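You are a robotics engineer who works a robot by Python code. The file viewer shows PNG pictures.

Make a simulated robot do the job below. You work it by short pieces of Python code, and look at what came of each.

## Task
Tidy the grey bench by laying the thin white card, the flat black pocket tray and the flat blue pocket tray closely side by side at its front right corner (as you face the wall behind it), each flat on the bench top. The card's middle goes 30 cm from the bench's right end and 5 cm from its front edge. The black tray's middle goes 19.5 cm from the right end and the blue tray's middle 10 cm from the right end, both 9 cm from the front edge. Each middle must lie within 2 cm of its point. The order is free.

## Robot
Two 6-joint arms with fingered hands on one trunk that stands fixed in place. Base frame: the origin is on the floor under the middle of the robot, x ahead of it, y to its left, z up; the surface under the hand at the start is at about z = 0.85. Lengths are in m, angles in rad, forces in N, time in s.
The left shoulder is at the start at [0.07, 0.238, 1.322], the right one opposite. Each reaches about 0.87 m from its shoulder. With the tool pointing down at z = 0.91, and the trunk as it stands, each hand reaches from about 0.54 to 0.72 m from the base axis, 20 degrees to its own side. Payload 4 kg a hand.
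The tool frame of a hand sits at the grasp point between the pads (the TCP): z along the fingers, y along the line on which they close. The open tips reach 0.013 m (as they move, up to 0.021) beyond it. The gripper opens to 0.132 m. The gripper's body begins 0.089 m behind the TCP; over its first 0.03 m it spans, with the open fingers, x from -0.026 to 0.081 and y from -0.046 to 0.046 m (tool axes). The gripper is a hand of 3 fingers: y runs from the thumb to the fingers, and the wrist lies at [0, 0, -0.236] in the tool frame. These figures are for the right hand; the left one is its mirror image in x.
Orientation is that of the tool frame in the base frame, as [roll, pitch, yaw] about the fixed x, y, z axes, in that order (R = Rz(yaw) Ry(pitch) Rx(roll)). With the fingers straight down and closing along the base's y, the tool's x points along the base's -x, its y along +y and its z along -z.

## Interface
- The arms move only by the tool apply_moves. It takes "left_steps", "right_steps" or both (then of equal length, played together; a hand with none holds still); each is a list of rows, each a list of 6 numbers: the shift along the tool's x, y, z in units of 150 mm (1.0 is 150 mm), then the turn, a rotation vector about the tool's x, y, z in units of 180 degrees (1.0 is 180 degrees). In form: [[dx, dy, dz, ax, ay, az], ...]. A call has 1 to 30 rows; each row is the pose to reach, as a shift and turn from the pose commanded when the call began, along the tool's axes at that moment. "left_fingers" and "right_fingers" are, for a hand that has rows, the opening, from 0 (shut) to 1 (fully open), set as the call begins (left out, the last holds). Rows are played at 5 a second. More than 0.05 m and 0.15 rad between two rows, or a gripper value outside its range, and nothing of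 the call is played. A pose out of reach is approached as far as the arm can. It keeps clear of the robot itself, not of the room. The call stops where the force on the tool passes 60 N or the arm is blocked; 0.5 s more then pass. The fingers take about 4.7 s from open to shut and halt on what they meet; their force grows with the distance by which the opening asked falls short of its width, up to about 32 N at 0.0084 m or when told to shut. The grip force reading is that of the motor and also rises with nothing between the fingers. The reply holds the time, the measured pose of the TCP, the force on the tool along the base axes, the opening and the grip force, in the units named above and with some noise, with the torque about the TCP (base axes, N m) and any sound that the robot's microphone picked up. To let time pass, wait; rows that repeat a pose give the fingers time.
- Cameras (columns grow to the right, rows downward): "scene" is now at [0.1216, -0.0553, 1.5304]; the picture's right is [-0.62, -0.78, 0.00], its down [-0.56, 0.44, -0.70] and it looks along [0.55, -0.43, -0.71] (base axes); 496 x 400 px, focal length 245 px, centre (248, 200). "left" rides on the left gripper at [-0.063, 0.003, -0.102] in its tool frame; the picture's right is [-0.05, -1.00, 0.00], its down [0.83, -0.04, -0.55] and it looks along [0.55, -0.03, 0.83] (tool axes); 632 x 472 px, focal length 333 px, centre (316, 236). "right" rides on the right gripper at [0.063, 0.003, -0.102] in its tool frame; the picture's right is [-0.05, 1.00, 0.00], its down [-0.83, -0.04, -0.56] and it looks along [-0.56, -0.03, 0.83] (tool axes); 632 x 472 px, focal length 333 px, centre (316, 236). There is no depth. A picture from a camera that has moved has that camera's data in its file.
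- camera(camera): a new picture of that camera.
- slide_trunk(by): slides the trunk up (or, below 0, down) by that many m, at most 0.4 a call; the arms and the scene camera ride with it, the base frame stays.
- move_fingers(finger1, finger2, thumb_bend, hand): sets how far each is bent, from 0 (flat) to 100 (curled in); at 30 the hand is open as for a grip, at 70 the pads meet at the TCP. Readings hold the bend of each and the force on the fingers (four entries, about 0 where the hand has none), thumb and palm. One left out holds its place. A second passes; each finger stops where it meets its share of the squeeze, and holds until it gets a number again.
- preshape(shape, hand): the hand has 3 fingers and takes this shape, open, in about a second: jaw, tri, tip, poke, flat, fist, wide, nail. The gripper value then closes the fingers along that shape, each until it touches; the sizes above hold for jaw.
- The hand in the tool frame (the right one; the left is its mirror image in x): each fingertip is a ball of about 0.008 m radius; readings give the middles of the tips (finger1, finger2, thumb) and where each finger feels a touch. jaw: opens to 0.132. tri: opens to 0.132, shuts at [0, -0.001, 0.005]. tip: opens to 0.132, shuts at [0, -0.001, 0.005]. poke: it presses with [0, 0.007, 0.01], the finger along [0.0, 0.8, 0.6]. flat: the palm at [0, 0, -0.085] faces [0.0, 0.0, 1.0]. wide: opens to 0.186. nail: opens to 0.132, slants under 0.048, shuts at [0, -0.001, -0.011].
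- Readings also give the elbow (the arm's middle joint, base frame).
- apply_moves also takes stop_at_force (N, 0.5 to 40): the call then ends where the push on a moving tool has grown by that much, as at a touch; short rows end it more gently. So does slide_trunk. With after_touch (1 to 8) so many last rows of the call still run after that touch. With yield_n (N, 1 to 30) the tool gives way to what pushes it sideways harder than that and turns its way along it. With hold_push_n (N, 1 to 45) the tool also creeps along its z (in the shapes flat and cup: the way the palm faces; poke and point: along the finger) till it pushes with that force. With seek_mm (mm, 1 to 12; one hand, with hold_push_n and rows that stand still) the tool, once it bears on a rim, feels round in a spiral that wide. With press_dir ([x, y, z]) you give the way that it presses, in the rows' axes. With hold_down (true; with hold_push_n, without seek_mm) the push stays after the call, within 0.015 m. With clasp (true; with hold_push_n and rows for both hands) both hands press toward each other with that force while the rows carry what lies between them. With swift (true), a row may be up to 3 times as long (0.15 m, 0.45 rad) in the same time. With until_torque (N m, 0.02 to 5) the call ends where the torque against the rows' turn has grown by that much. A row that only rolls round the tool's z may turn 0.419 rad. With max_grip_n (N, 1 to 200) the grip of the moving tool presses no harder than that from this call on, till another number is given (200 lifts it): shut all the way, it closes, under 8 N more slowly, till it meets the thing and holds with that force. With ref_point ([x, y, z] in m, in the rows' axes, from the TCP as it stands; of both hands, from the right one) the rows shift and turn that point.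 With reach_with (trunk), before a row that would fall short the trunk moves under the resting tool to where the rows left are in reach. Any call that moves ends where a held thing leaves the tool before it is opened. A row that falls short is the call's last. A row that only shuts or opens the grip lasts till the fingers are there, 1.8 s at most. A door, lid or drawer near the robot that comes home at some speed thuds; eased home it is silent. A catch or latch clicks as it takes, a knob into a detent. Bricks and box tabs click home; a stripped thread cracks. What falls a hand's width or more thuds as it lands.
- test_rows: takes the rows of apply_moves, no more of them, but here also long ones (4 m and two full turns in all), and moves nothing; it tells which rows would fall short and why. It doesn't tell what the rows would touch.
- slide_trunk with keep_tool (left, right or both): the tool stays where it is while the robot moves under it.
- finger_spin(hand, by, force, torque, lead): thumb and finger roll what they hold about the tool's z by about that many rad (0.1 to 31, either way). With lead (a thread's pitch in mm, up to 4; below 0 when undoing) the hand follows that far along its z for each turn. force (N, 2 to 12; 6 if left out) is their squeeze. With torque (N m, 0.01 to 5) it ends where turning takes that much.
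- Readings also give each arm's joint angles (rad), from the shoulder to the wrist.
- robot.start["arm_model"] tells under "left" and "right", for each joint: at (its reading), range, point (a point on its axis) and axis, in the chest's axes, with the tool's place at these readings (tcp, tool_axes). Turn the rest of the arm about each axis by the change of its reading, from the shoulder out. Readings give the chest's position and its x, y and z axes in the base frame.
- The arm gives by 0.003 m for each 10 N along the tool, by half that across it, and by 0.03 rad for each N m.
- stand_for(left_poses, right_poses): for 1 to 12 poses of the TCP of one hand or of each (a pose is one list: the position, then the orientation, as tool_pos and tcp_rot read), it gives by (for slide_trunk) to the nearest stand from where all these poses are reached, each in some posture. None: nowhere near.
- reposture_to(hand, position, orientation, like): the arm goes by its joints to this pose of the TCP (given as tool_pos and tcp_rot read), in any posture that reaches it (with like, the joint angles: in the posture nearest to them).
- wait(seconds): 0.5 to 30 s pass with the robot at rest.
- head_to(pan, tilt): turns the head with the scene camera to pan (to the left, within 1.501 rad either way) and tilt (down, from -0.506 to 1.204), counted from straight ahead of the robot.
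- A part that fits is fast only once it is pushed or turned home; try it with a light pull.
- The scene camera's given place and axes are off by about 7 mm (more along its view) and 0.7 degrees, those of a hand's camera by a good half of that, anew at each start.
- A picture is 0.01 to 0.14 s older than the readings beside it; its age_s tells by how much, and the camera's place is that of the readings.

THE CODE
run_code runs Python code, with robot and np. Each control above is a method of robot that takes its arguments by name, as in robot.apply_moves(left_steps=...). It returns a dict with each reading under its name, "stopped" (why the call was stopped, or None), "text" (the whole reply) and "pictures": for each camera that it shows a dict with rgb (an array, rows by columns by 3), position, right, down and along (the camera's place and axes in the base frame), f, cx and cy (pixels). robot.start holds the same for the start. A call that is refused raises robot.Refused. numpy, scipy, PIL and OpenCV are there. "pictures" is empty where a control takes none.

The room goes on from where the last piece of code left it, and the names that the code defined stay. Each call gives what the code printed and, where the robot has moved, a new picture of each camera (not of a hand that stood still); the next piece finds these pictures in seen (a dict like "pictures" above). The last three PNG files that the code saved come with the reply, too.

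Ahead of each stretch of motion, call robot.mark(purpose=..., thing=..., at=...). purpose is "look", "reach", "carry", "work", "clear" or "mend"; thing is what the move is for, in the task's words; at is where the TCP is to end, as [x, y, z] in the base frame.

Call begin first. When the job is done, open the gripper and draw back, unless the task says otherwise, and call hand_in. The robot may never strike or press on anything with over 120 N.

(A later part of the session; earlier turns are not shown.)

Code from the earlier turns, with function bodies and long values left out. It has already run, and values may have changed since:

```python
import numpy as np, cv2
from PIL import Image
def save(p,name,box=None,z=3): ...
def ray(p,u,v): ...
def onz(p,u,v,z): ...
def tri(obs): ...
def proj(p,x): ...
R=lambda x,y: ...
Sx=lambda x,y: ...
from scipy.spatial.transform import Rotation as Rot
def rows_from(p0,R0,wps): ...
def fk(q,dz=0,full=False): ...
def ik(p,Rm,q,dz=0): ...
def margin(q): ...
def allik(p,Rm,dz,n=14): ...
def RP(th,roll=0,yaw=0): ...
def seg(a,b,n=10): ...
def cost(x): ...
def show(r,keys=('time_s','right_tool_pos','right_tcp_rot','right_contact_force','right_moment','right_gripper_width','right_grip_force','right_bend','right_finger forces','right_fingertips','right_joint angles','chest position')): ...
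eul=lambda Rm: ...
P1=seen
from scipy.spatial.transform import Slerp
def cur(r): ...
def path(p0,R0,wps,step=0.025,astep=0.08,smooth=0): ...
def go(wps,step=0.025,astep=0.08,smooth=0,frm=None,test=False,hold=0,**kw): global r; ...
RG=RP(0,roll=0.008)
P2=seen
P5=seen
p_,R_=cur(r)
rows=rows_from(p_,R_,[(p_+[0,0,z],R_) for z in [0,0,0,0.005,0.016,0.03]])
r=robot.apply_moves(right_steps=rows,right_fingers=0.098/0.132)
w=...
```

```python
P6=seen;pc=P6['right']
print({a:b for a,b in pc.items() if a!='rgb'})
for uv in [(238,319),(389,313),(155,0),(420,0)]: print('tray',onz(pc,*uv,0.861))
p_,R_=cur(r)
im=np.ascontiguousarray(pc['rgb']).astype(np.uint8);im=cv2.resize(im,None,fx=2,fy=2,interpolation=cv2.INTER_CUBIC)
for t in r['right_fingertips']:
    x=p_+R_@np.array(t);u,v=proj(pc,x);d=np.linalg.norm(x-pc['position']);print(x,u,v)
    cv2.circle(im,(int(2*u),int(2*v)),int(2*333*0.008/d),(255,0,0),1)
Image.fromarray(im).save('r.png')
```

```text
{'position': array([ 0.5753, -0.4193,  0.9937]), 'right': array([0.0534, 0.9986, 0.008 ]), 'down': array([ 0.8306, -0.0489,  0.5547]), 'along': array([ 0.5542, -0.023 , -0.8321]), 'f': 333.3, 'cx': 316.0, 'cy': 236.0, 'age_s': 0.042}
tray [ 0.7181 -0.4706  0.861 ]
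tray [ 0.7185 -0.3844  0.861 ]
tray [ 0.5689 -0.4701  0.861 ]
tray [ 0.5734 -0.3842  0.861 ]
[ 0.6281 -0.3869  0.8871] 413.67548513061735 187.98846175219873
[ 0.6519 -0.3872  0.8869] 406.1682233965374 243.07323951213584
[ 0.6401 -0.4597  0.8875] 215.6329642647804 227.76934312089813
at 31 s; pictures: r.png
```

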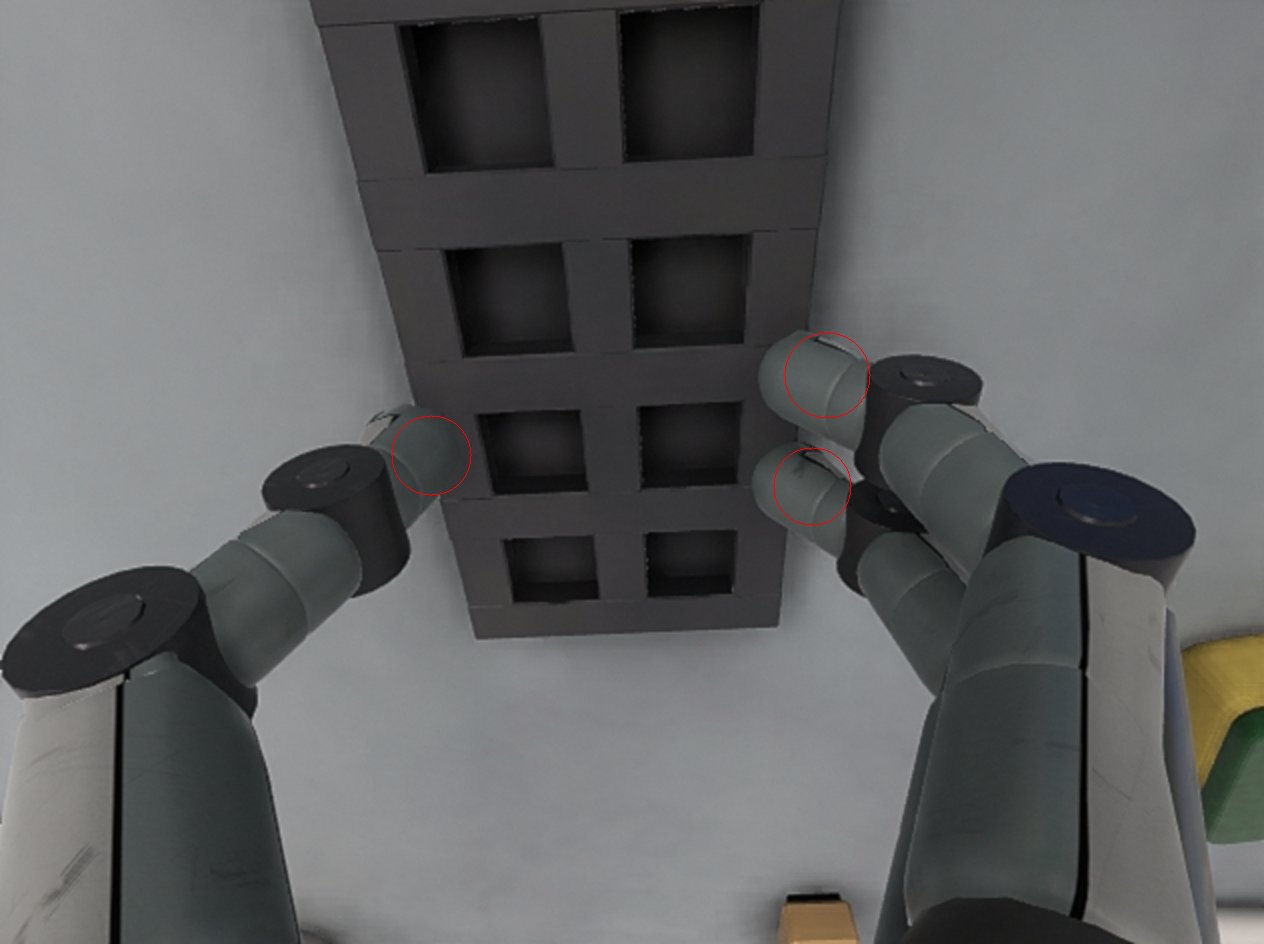

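```python
RG2=RP(0,roll=0.012)
go([([0.64,-0.4235,0.868],RG2)],step=0.004,stop_at_force=3);show(r)
pk=cur(r)[0]
if r['stopped'] and 0.871<pk[2]<0.879:
    robot.mark(purpose='carry',thing='black pocket tray',at=[0.49,-0.605,float(pk[2])])
    z=pk[2]
    p_,R_=cur(r)
    pa=[(p_,R_)]*2+path(p_,R_,[([0.635,-0.47,z],R_),([0.615,-0.52,z],R_)],step=0.01,smooth=2)
    r=robot.apply_moves(right_steps=rows_from(p_,R_,pa),hold_push_n=5);show(r)
```

```text
stopped: stopped in row 5 (right hand): the force on the tool changed by as much as was asked; the commanded pose now lies on the row's line, as far along as the tool got
time_s: 32.6
right_tool_pos: [0.6407, -0.4239, 0.8767]
right_tcp_rot: [3.132, -0.001, 3.142]
right_contact_force: [-0.1, -0.3, 1.4]
right_moment: [0.07, -0.03, 0.0]
right_gripper_width: 0.0559
right_grip_force: 0.1
right_shape: jaw
right_bend: [53.0, 53.0, 53.0]
right_finger forces: [1.1, 0.0, 0.1, 0.0, 0.1, 0.0]
right_fingertips: [[0.0114, 0.0361, 0.0049], [-0.0124, 0.0358, 0.0051], [-0.0006, -0.0367, 0.0039]]
right_touch: [[0.0077, 0.0352, 0.015], -, -]
right_joint angles: [0.967, 0.347, 0.0, 0.848, 0.211, -1.836, -1.805]
right_elbow: [0.333, -0.3494, 1.0647]
right joints allow a turn about the tool's z of: [4.712, -1.047]
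chest position: [0.0034, -0.0007, 1.2078]
stopped in row 5 (right hand): the force on the tool changed by as much as was asked; the commanded pose now lies on the row's line, as far along as the tool got
stopped: None
time_s: 35.7
right_tool_pos: [0.6152, -0.5185, 0.8733]
right_tcp_rot: [3.128, 0.004, 3.141]
right_contact_force: [0.8, 1.4, 6.7]
right_moment: [0.23, 0.0, 0.02]
right_gripper_width: 0.0567
right_grip_force: 0.1
right_shape: jaw
right_bend: [53.0, 53.0, 53.0]
right_finger forces: [4.2, 4.3, 0.1, 0.1, 0.0, 0.1]
right_fingertips: [[0.0114, 0.0361, 0.0049], [-0.0128, 0.0373, 0.0046], [-0.0006, -0.0367, 0.0039]]
right_touch: [[0.0066, 0.0369, 0.0117], [-0.0075, 0.0361, 0.0122], -]
right_joint angles: [1.021, 0.508, 0.0, 0.665, 0.278, -1.74, -1.967]
right_elbow: [0.3246, -0.3929, 1.0872]
right joints allow a turn about the tool's z of: [4.887, -1.047]
chest position: [0.0032, 0.0001, 1.2071]
at 36 s; pictures: scene, right
```

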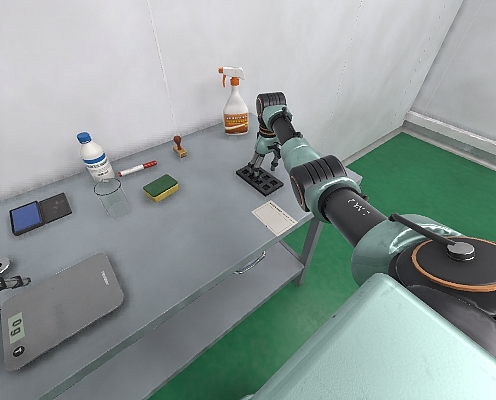

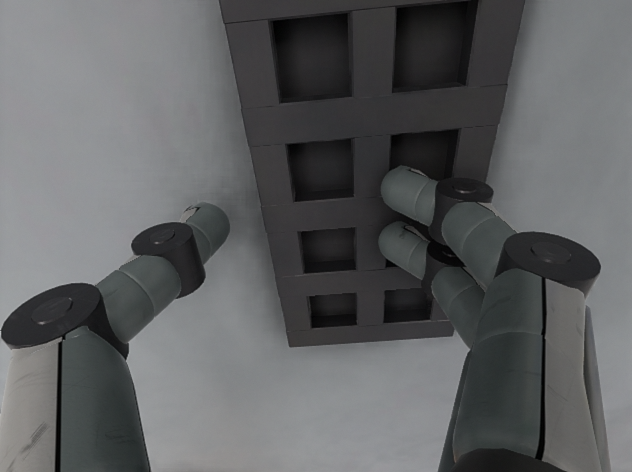

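```python
P7=seen;pc=P7['right']
OFF=np.array([0.001,0.004,0])
def traypose(pc,br,bl,fr,fl,z=0.862):
    br,bl,fr,fl=[onz(pc,*uv,z)+OFF for uv in (br,bl,fr,fl)]
    b=(br+bl)/2;d=(br-fr)/np.linalg.norm(br-fr)+(bl-fl)/np.linalg.norm(bl-fl);d/=np.linalg.norm(d)
    return b-0.079*d,np.degrees(np.arctan2(d[1],d[0])),np.linalg.norm(br-bl)
print(traypose(P6['right'],(238,319),(389,313),(155,0),(420,0)))
print(traypose(pc,(289,347),(451,335.5),(218,0),(526,0)),cur(r)[0])
save(pc,'r.png',(150,0,560,380),3)
```

```text
(array([ 0.6392, -0.4233,  0.862 ]), np.float64(-0.13061823536237874), np.float64(0.08547860306555723))
(array([ 0.6165, -0.4949,  0.862 ]), np.float64(1.6377941370428986), np.float64(0.08358065915395531)) [ 0.6152 -0.5185  0.8733]
at 36 s; pictures: r.png
```

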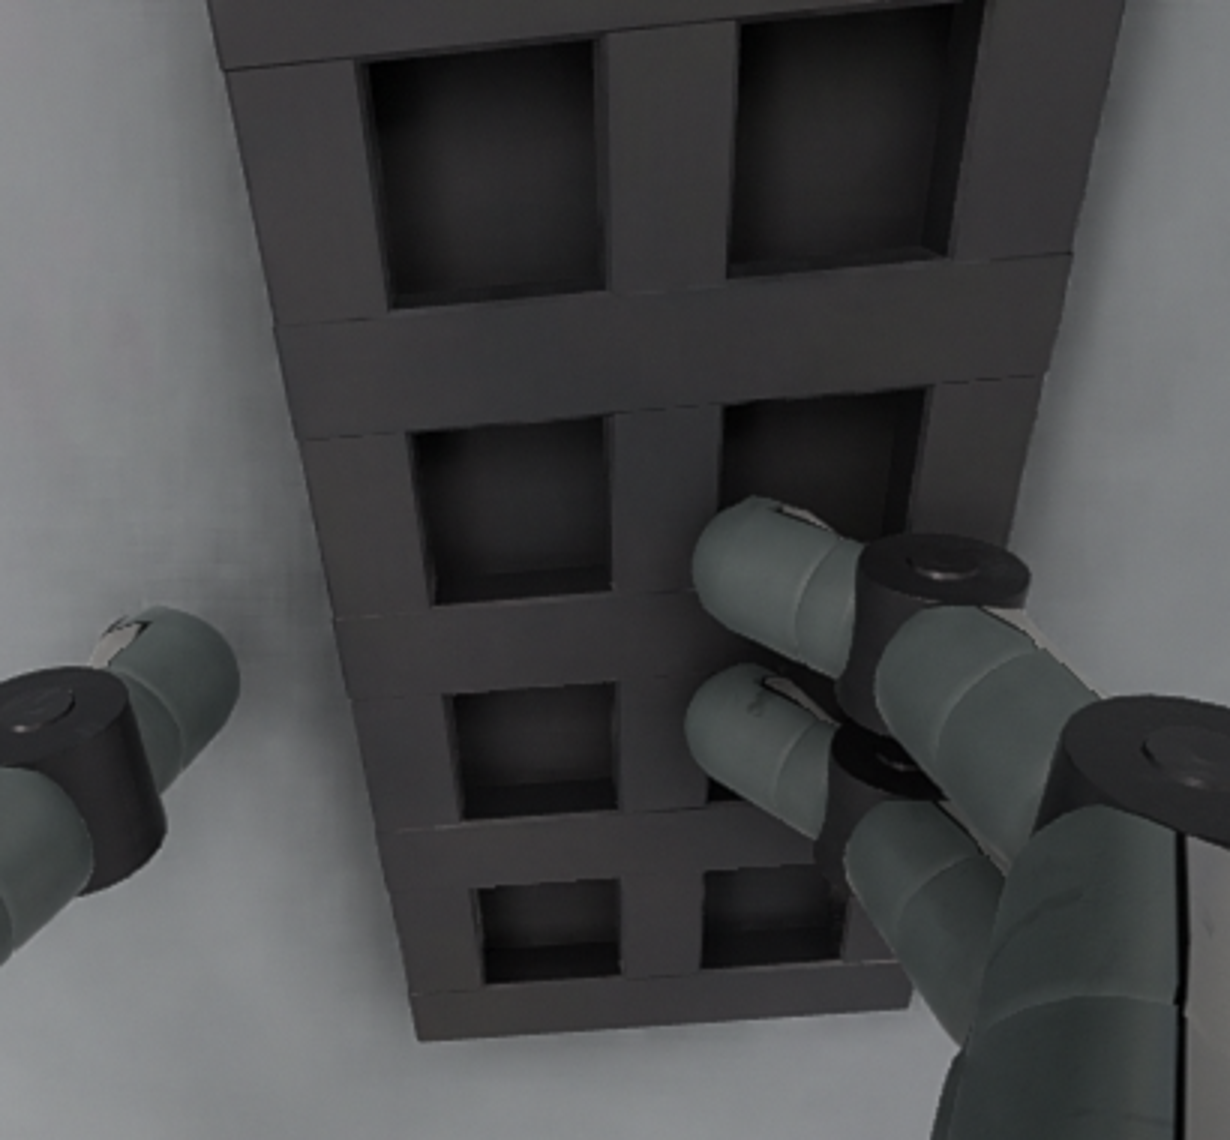

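```python
Ft=np.array([0,0.0365,0.005])
def drag(wps,Rend,push,step=0.008,smooth=2,rfrac=0.6,test=False,pre=0,ref=Ft):
    global r
    p_,R_=cur(r);F=p_+R_@ref
    pa=path(F,R_,[(F+np.r_[d,0],R_) for d in wps],step=step,smooth=smooth);n=len(pa)
    sl=Slerp([0,1],Rot.from_matrix([R_,Rend]))
    out=[(p_,R_)]*pre
    for i,(f,_) in enumerate(pa):
        Ri=sl(min(1,(i+1)/(n*rfrac))).as_matrix();out.append((f-Ri@ref,Ri))
    rows=rows_from(p_,R_,out)
    t=robot.test_rows(right_steps=rows)['text'];print(len(rows),t)
    if test or 'fall short' in t: return
    r=robot.apply_moves(right_steps=rows,hold_push_n=push,press_dir=(R_.T@[0,0,-1]).tolist());show(r)
c=np.array([0.6165,-0.4949])
RK=RP(0,roll=-0.12,yaw=-0.02)
print(RK@np.array([0,-0.073,0]))
drag([np.array([0.606,-0.527])-c,np.array([0.502,-0.591])-c],RK,6)
```

```text
[-0.0014 -0.0725  0.0087]
20 every row is in reach
right fingertips at the last pose, as now bent (base frame): [[0.489, -0.582, 0.866], [0.513, -0.581, 0.866], [0.5, -0.654, 0.876]]
stopped: None
time_s: 40.1
right_tool_pos: [0.5, -0.6158, 0.8788]
right_tcp_rot: [-3.021, 0.003, 3.124]
right_contact_force: [2.0, 0.4, 3.6]
right_moment: [0.17, -0.03, 0.0]
right_gripper_width: 0.0561
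right_grip_force: 0.1
right_shape: jaw
right_bend: [53.0, 53.0, 53.0]
right_finger forces: [2.9, 4.7, 0.0, 0.0, 0.0, 0.0]
right_fingertips: [[0.0114, 0.0361, 0.0049], [-0.0121, 0.0361, 0.0055], [-0.0006, -0.0367, 0.0039]]
right_touch: [[0.0067, 0.0371, 0.0102], [-0.0071, 0.0373, 0.0119], -]
right_joint angles: [0.565, 0.85, 0.0, 1.192, 0.606, -1.824, -1.881]
right_elbow: [0.211, -0.4793, 1.0435]
right joints allow a turn about the tool's z of: [4.887, -1.047]
chest position: [0.0025, -0.002, 1.2073]
at 40 s; pictures: scene, right
```

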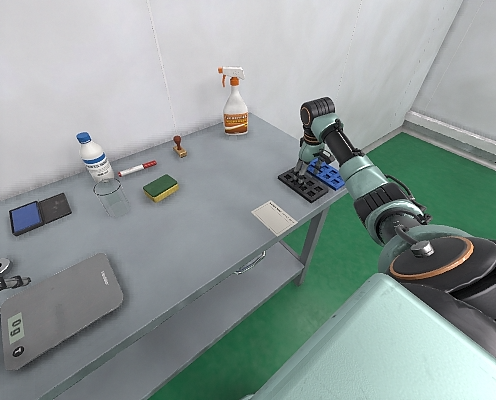

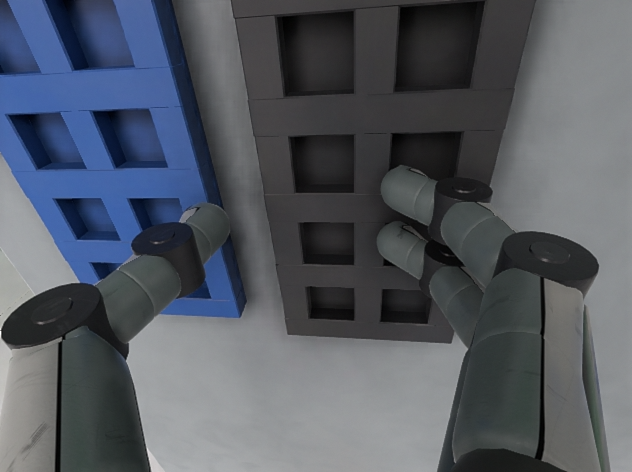

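```python
P8=seen;pc=P8['right']
print(traypose(pc,(287,334),(451,343),(231,0),(536,0)),cur(r)[0])
for uv in [(240,317),(152,0),(170,314)]: print('blue',onz(pc,*uv,0.862)+OFF)
for uv in [(0,248),(164,471)]: print('edge',onz(pc,*uv,0.85)+OFF)
```

```text
(array([ 0.5058, -0.5923,  0.862 ]), np.float64(-0.28251088173453776), np.float64(0.08662094564469283)) [ 0.5    -0.6158  0.8788]
blue [ 0.5726 -0.6606  0.862 ]
blue [ 0.4319 -0.6602  0.862 ]
blue [ 0.5728 -0.7015  0.862 ]
edge [ 0.5378 -0.8005  0.85  ]
edge [ 0.8303 -0.801   0.85  ]
at 40 s; pictures: none, as the robot has not moved
```

```python
drag([np.array([-0.0135,-0.0138])],cur(r)[1],6,step=0.005,smooth=0)
def tool_pt(uv,x):
    cam={'position':np.array([0.063,0.003+0.004,-0.102]),'right':np.array([-0.052,0.9986,0]),'down':np.array([-0.831,-0.0445,-0.554]),'along':np.array([-0.554,-0.0287,0.832]),'f':333.3,'cx':316,'cy':236}
    o,d=ray(cam,*uv);return o+d*(x-o[0])/d[0]
for w,uv,uv2,tip in [(0.132,(542,192),(575,262),(0.0742,0.005)),(0.101,(521,191),(590,266),(0.059,0.005)),(0.0775,(491,190),(574,260),(0.0457,0.005)),(0.056,(461,188),(549,254),(0.0361,0.005))]:
    for x in (0.021,0.023):
        j=tool_pt(uv,x);j2=tool_pt(uv2,x+0.001)
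        print(w,j,j2,'inward deg',round(np.degrees(np.arctan2(j[1]-tip[0],tip[1]-j[2])),1),'len',round(np.hypot(j[1]-tip[0],tip[1]-j[2]),4))
ims=[np.asarray(p['right']['rgb'])[140:300,x:x+180] for p,x in [(P1,450),(P2,420),(P6,360)]]
Image.fromarray(np.hstack(ims).astype(np.uint8)).resize((540*3,160*3),Image.BICUBIC).save('f.png')
```

```text
4 every row is in reach
right fingertips at the last pose, as now bent (base frame): [[0.476, -0.595, 0.866], [0.5, -0.596, 0.866], [0.487, -0.668, 0.876]]
stopped: None
time_s: 41.4
right_tool_pos: [0.4874, -0.6297, 0.8782]
right_tcp_rot: [-3.022, 0.004, 3.125]
right_contact_force: [1.0, 1.6, 5.5]
right_moment: [0.27, -0.01, -0.03]
right_gripper_width: 0.0561
right_grip_force: 0.3
right_shape: jaw
right_bend: [53.0, 53.0, 53.0]
right_finger forces: [3.8, 5.5, 0.1, 0.0, 0.0, 0.1]
right_fingertips: [[0.0114, 0.0361, 0.0049], [-0.0121, 0.0361, 0.0055], [-0.0006, -0.0367, 0.0039]]
right_touch: [[0.0079, 0.0373, 0.0113], [-0.0071, 0.0367, 0.012], -]
right_joint angles: [0.52, 0.902, 0.0, 1.199, 0.67, -1.801, -1.881]
right_elbow: [0.1951, -0.489, 1.05]
right joints allow a turn about the tool's z of: [4.887, -1.047]
chest position: [0.0025, -0.0015, 1.2073]
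0.132 [ 0.021   0.0643 -0.0227] [ 0.022   0.0533 -0.0529] inward deg -19.6 len 0.0294
0.132 [ 0.023   0.0616 -0.0265] [ 0.024   0.051  -0.0553] inward deg -21.8 len 0.0339
0.101 [ 0.021   0.0594 -0.0216] [ 0.022   0.0551 -0.0542] inward deg 0.9 len 0.0266
0.101 [ 0.023   0.0569 -0.0254] [ 0.024   0.0528 -0.0566] inward deg -3.9 len 0.0305
0.0775 [ 0.021   0.0522 -0.0202] [ 0.022   0.0535 -0.0523] inward deg 14.4 len 0.026
0.0775 [ 0.023   0.05   -0.0241] [ 0.024   0.0512 -0.0548] inward deg 8.4 len 0.0294
0.056 [ 0.021   0.0449 -0.0182] [ 0.022   0.05   -0.0502] inward deg 20.7 len 0.0248
0.056 [ 0.023   0.0431 -0.0222] [ 0.024   0.0479 -0.0528] inward deg 14.4 len 0.0281
at 41 s; pictures: scene, right, f.png
```

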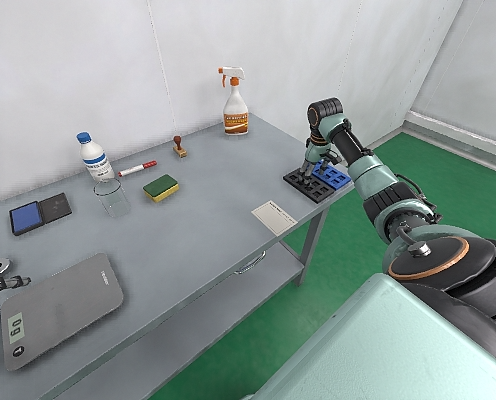

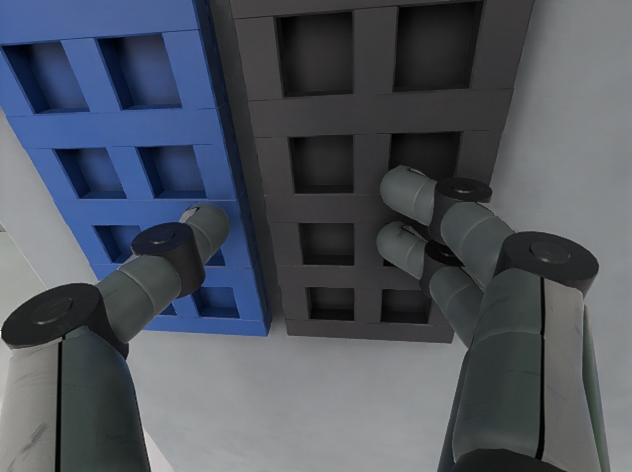

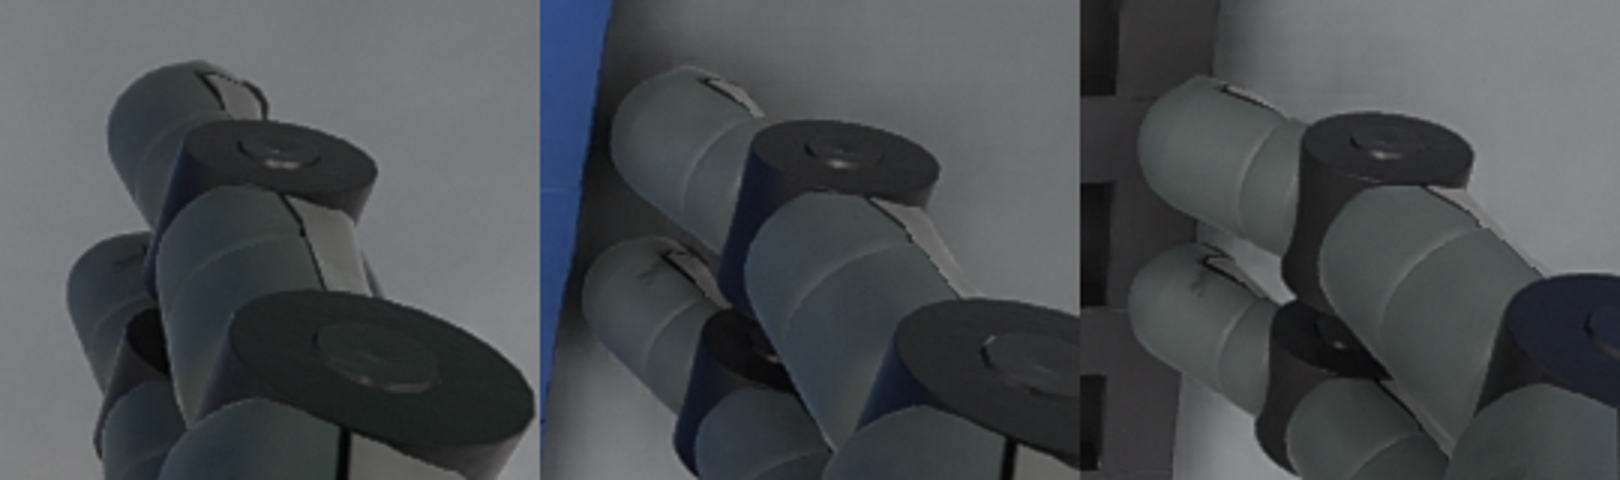

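```python
P9=seen;pc=P9['right']
print(traypose(pc,(287,335),(451,343),(230,0),(536,0)),onz(pc,267,336,0.862)+OFF)
p_,R_=cur(r)
robot.mark(purpose='clear',thing='black pocket tray',at=(p_+[0,0,0.024]).tolist())
go([(p_+[0,0,0.024],R_)],step=0.012)
RC=RP(0,roll=-0.13)
robot.mark(purpose='reach',thing='white card',at=[0.456,-0.526,0.859])
w=[([0.465,-0.555,0.903],RC),([0.456,-0.526,0.895],RC)]
go(w,step=0.015,smooth=1,test=True)
go(w,step=0.015,smooth=1,right_fingers=1.0)
print(r['stopped'],r['right_tool_pos'])
if r['stopped'] is None:
    r=robot.preshape(shape='wide',hand='right');show(r)
```

```text
(array([ 0.4908, -0.6063,  0.862 ]), np.float64(-0.19610441866234854), np.float64(0.08562600838210245)) [ 0.5717 -0.6609  0.862 ]
8 every row is in reach
right fingertips at the last pose, as now bent (base frame): [[0.445, -0.491, 0.885], [0.469, -0.491, 0.885], [0.457, -0.563, 0.896]]
None [0.4557, -0.5267, 0.8952]
stopped: None
time_s: 46.0
right_tool_pos: [0.4557, -0.5267, 0.8952]
right_tcp_rot: [-3.009, -0.001, -3.139]
right_contact_force: [-0.4, -0.7, 0.3]
right_moment: [0.0, -0.01, -0.02]
right_gripper_width: 0.1856
right_grip_force: 0.1
right_shape: wide
right_bend: [2.0, 2.0, 0.0]
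right_finger forces: [0.1, 0.0, 0.0, 0.0, 0.1, 0.0]
right_fingertips: [[0.0118, 0.1023, -0.012], [-0.0118, 0.1021, -0.0118], [-0.0002, -0.101, -0.0146]]
right_joint angles: [0.281, 0.962, 0.0, 1.689, 0.852, -1.925, -1.518]
right_elbow: [0.1513, -0.5006, 1.0402]
chest position: [0.0035, -0.0012, 1.2062]
at 46 s; pictures: scene, right
```

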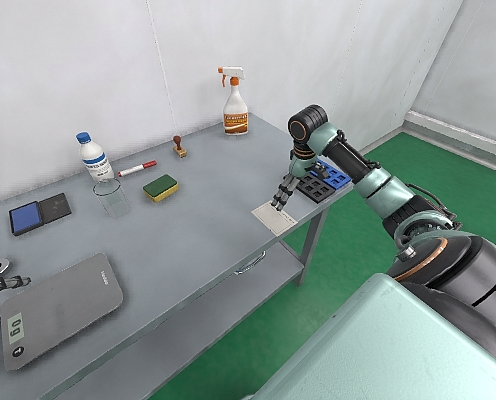

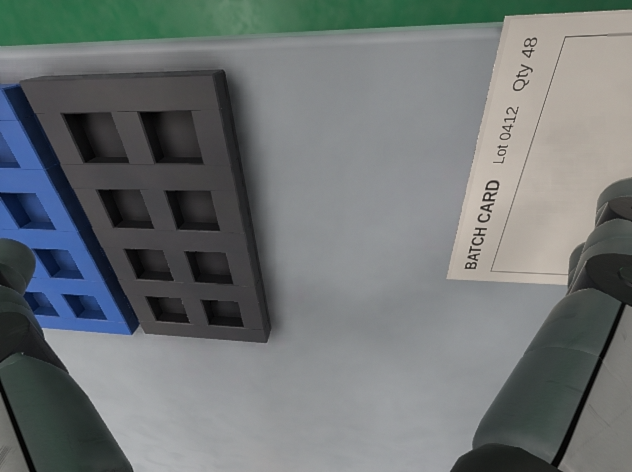

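```python
P10=seen;pc=P10['right']
for uv in [(505,16),(446,279),(631,10),(566,285)]: print('card',onz(pc,*uv,0.851)+OFF)
for uv in [(0,58),(250,47),(495,36)]: print('front edge',onz(pc,*uv,0.85)+OFF)
for uv in [(19,81),(214,74),(266,343),(144,333)]: print('black',onz(pc,*uv,0.862)+OFF)
Fw=np.array([0,0.1022,-0.012])
p_,R_=cur(r);print('pads',p_+R_@Fw,'thumb',p_+R_@np.array(r['right_fingertips'][2]))
go([([0.456,-0.526,0.852],RC)],step=0.004,stop_at_force=2.5);show(r)
```

```text
card [ 0.3982 -0.4597  0.851 ]
card [ 0.5186 -0.4601  0.851 ]
card [ 0.3985 -0.4205  0.851 ]
card [ 0.5189 -0.3998  0.851 ]
front edge [ 0.4036 -0.6681  0.85  ]
front edge [ 0.404  -0.5529  0.85  ]
front edge [ 0.4042 -0.4613  0.85  ]
black [ 0.4116 -0.6514  0.862 ]
black [ 0.4116 -0.565   0.862 ]
black [ 0.5707 -0.5661  0.862 ]
black [ 0.5701 -0.6522  0.862 ]
pads [ 0.4554 -0.4238  0.8936] thumb [ 0.4562 -0.6249  0.923 ]
stopped: stopped in row 11 (right hand): the force on the tool changed by as much as was asked; the commanded pose now lies on the row's line, as far along as the tool got
time_s: 48.8
right_tool_pos: [0.4577, -0.5264, 0.8584]
right_tcp_rot: [-3.014, 0.001, -3.139]
right_contact_force: [0.2, -0.2, 0.7]
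right_moment: [0.15, 0.01, -0.03]
right_gripper_width: 0.1848
right_grip_force: 0.0
right_shape: wide
right_bend: [3.0, 1.0, 0.0]
right_finger forces: [0.9, 0.3, 0.0, 0.0, 0.0, 0.0]
right_fingertips: [[0.0118, 0.1023, -0.012], [-0.0119, 0.1026, -0.0133], [0.0004, -0.1025, -0.0156]]
right_touch: [[0.0121, 0.1022, -0.0038], -, -]
right_joint angles: [0.237, 0.909, 0.0, 1.648, 0.792, -1.857, -1.548]
right_elbow: [0.1431, -0.4903, 1.0245]
right joints allow a turn about the tool's z of: [4.538, -1.396]
chest position: [0.0035, -0.0005, 1.2083]
stopped in row 11 (right hand): the force on the tool changed by as much as was asked; the commanded pose now lies on the row's line, as far along as the tool got
at 49 s; pictures: scene, right
```

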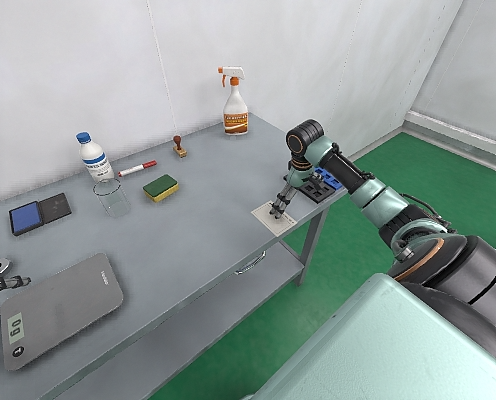

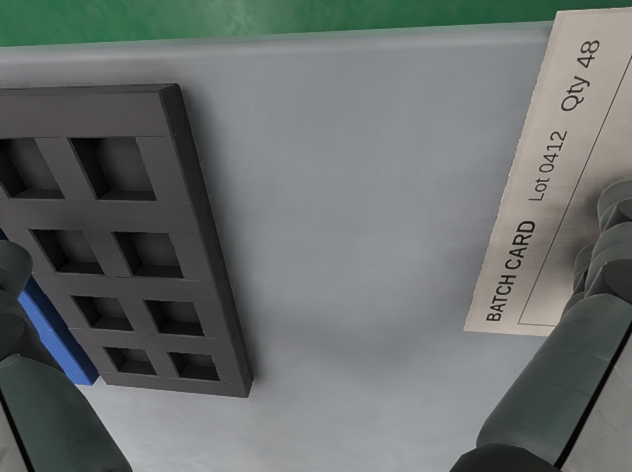

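```python
p_,R_=cur(r)
robot.mark(purpose='carry',thing='white card',at=(p_+[-0.004,-0.084,0]).tolist())
drag([np.array([-0.004,-0.084])],RC,4,step=0.006,smooth=0,pre=2,ref=Fw)
```

```text
17 every row is in reach
right fingertips at the last pose, as now bent (base frame): [[0.441, -0.507, 0.856], [0.465, -0.506, 0.857], [0.452, -0.709, 0.887]]
stopped: None
time_s: 52.7
right_tool_pos: [0.4523, -0.6081, 0.8549]
right_tcp_rot: [-3.022, 0.0, 3.134]
right_contact_force: [0.1, 1.6, 5.2]
right_moment: [0.47, -0.03, 0.04]
right_gripper_width: 0.1849
right_grip_force: 0.1
right_shape: wide
right_bend: [1.0, 2.0, 0.0]
right_finger forces: [1.2, 2.8, 0.1, 0.0, 0.1, 0.1]
right_fingertips: [[0.012, 0.103, -0.0131], [-0.0118, 0.1023, -0.0128], [0.0004, -0.1025, -0.0156]]
right_touch: [[0.0124, 0.104, -0.0069], [-0.0129, 0.1029, -0.0059], -]
right_joint angles: [0.267, 1.018, 0.0, 1.405, 0.866, -1.726, -1.728]
right_elbow: [0.1423, -0.5101, 1.0526]
right joints allow a turn about the tool's z of: [4.712, -1.222]
chest position: [0.0031, -0.0002, 1.2084]
at 53 s; pictures: scene, right
```

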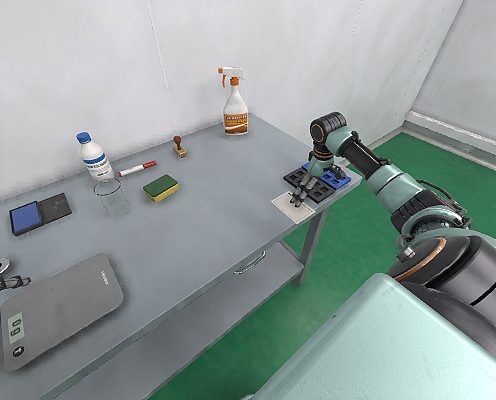

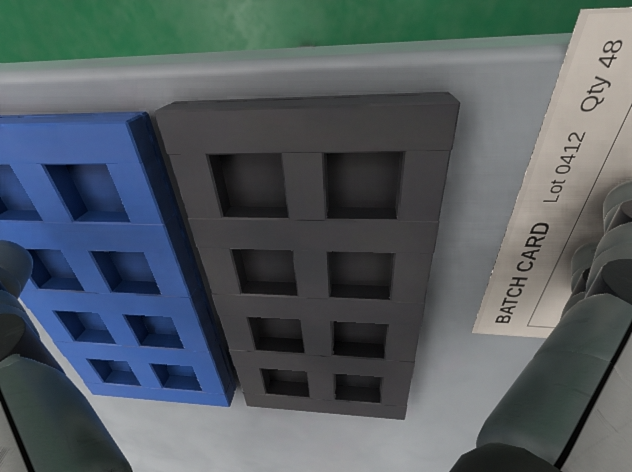

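```python
P11=seen;pc=P11['right']
a,b=[onz(pc,*uv,0.851)+OFF for uv in [(581,9),(472,333)]]
d=(b-a)/np.linalg.norm(b-a);print(a,b,'mid',(a+b)/2+0.0425*np.array([-d[1],d[0],0]),np.degrees(np.arctan2(d[1],d[0])))
for uv in [(0,82),(300,69),(560,58)]: print('front edge',onz(pc,*uv,0.85)+OFF)
for uv in [(22,310),(156,471)]: print('right edge',onz(pc,*uv,0.85)+OFF)
for uv in [(155,112),(460,102),(405,419),(246,406)]: print('black',onz(pc,*uv,0.862)+OFF)
for uv in [(126,122),(229,406),(93,393)]: print('blue',onz(pc,*uv,0.862)+OFF)
```

```text
[ 0.3922 -0.5359  0.851 ] [ 0.5119 -0.5385  0.851 ] mid [ 0.453  -0.4947  0.851 ] -1.2203106943386042
front edge [ 0.4023 -0.7095  0.85  ]
front edge [ 0.4026 -0.6074  0.85  ]
front edge [ 0.403  -0.5368  0.85  ]
right edge [ 0.5148 -0.7716  0.85  ]
right edge [ 0.7134 -0.762   0.85  ]
black [ 0.4108 -0.6497  0.862 ]
black [ 0.4107 -0.5636  0.862 ]
black [ 0.5685 -0.5637  0.862 ]
black [ 0.57   -0.6506  0.862 ]
blue [ 0.4134 -0.6601  0.862 ]
blue [ 0.5717 -0.6609  0.862 ]
blue [ 0.5711 -0.7464  0.862 ]
at 53 s; pictures: none, as the robot has not moved
```

```python
p_,R_=cur(r)
robot.mark(purpose='clear',thing='white card',at=(p_+[0,0,0.15]).tolist())
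r=robot.slide_trunk(by=0.15);show(r)
```

```text
stopped: None
time_s: 55.1
right_tool_pos: [0.4532, -0.6106, 1.0044]
right_tcp_rot: [-3.008, 0.0, 3.135]
right_contact_force: [0.0, 0.4, 0.3]
right_moment: [-0.01, 0.05, 0.02]
right_gripper_width: 0.1855
right_grip_force: 0.1
right_shape: wide
right_bend: [1.0, 2.0, 0.0]
right_finger forces: [0.0, 0.0, 0.0, 0.1, 0.1, 0.0]
right_fingertips: [[0.012, 0.103, -0.0131], [-0.0118, 0.1023, -0.0128], [0.0004, -0.1025, -0.0156]]
right_joint angles: [0.264, 1.014, 0.0, 1.41, 0.848, -1.724, -1.724]
right_elbow: [0.1435, -0.5091, 1.2016]
chest position: [0.0031, -0.002, 1.3569]
at 55 s; pictures: scene, right, left
```

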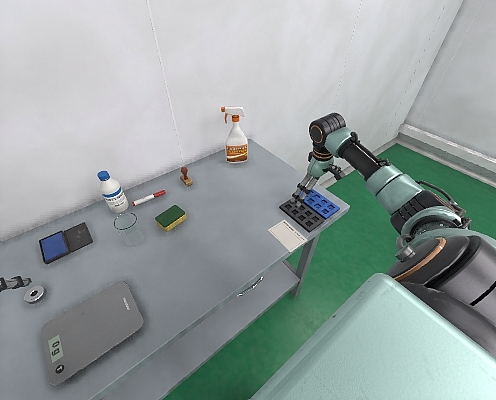

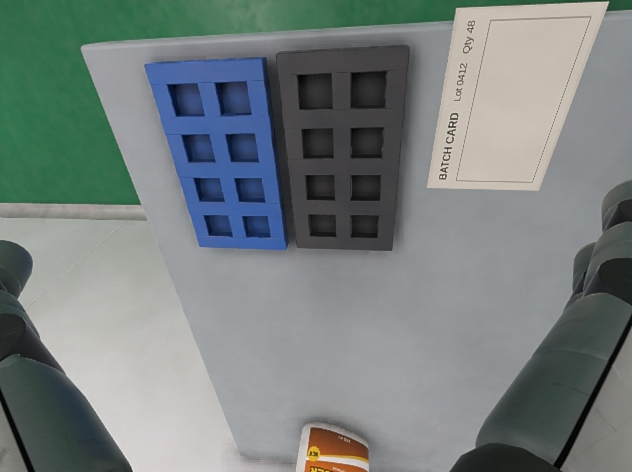

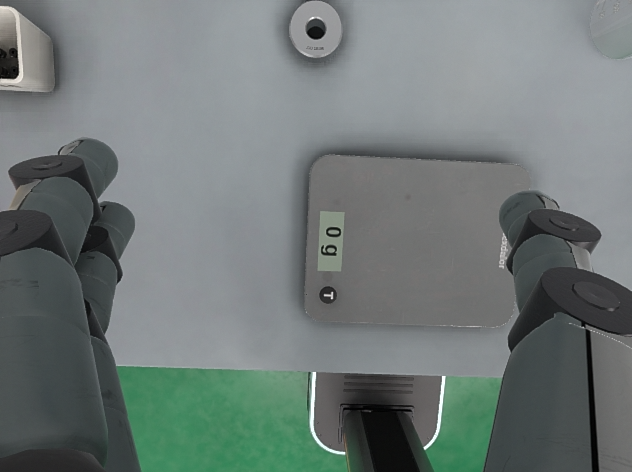

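```python
pc=seen['right']
co=onz(pc,80,48,0.85);fe=onz(pc,440,30,0.85);re=onz(pc,200,352,0.85);print(co,fe,re)
ey=(fe-co)/np.linalg.norm(fe-co);ex=np.array([ey[1],-ey[0],0])
for n,z,uvs in [('card',0.851,[(456,8),(609,1),(539,191),(427,187)]),('black',0.862,[(276,54),(410,47),(393,251),(297,249)]),('blue',0.862,[(144,65),(261,60),(285,249),(199,247)])]:
    c=np.mean([onz(pc,*uv,z) for uv in uvs],0)-co
    print(n,'from right end %.1f cm, from front edge %.1f cm'%(100*c@ey,100*c@ex))
save(seen['scene'],'s.png',(240,160,370,270),8)
```

```text
[ 0.4014 -0.8017  0.85  ] [ 0.4035 -0.5487  0.85  ] [ 0.7506 -0.8016  0.85  ]
card from right end 30.1 cm, from front edge 4.9 cm
black from right end 19.3 cm, from front edge 8.6 cm
blue from right end 9.6 cm, from front edge 8.9 cm
at 55 s; pictures: s.png
```

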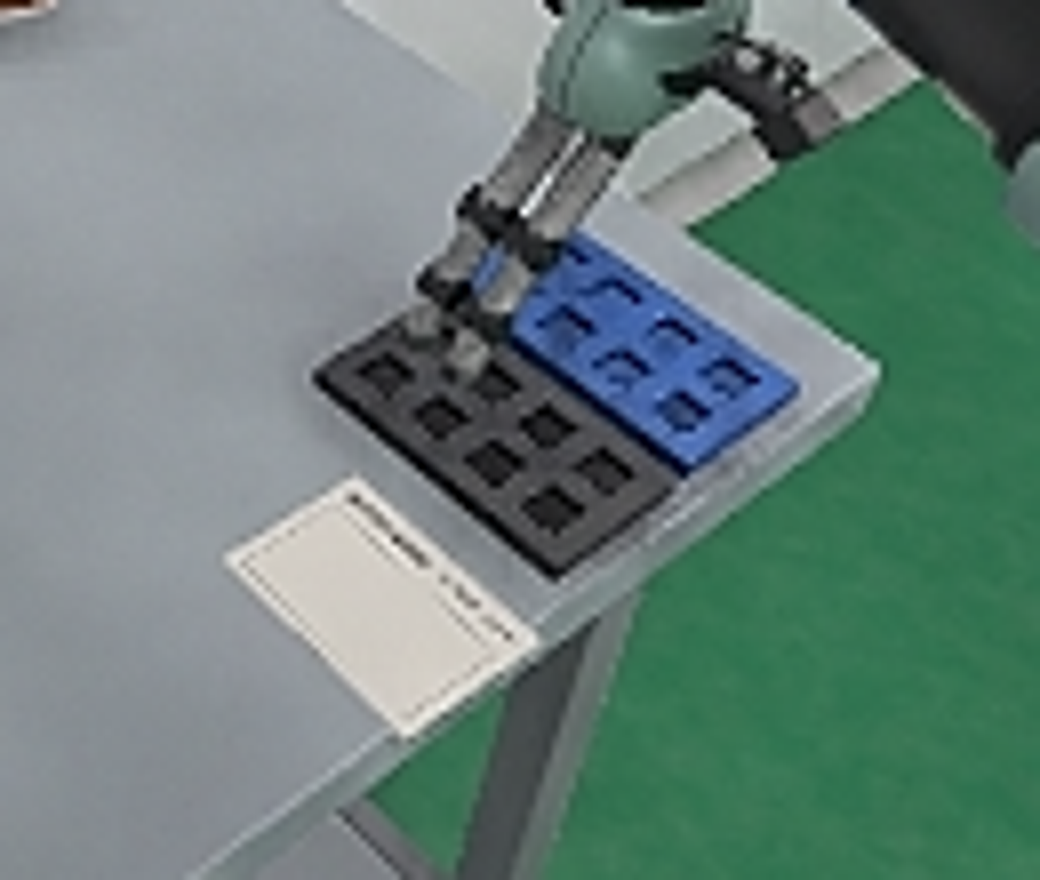

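Request:
hand_in()

```text
Handed in.
```

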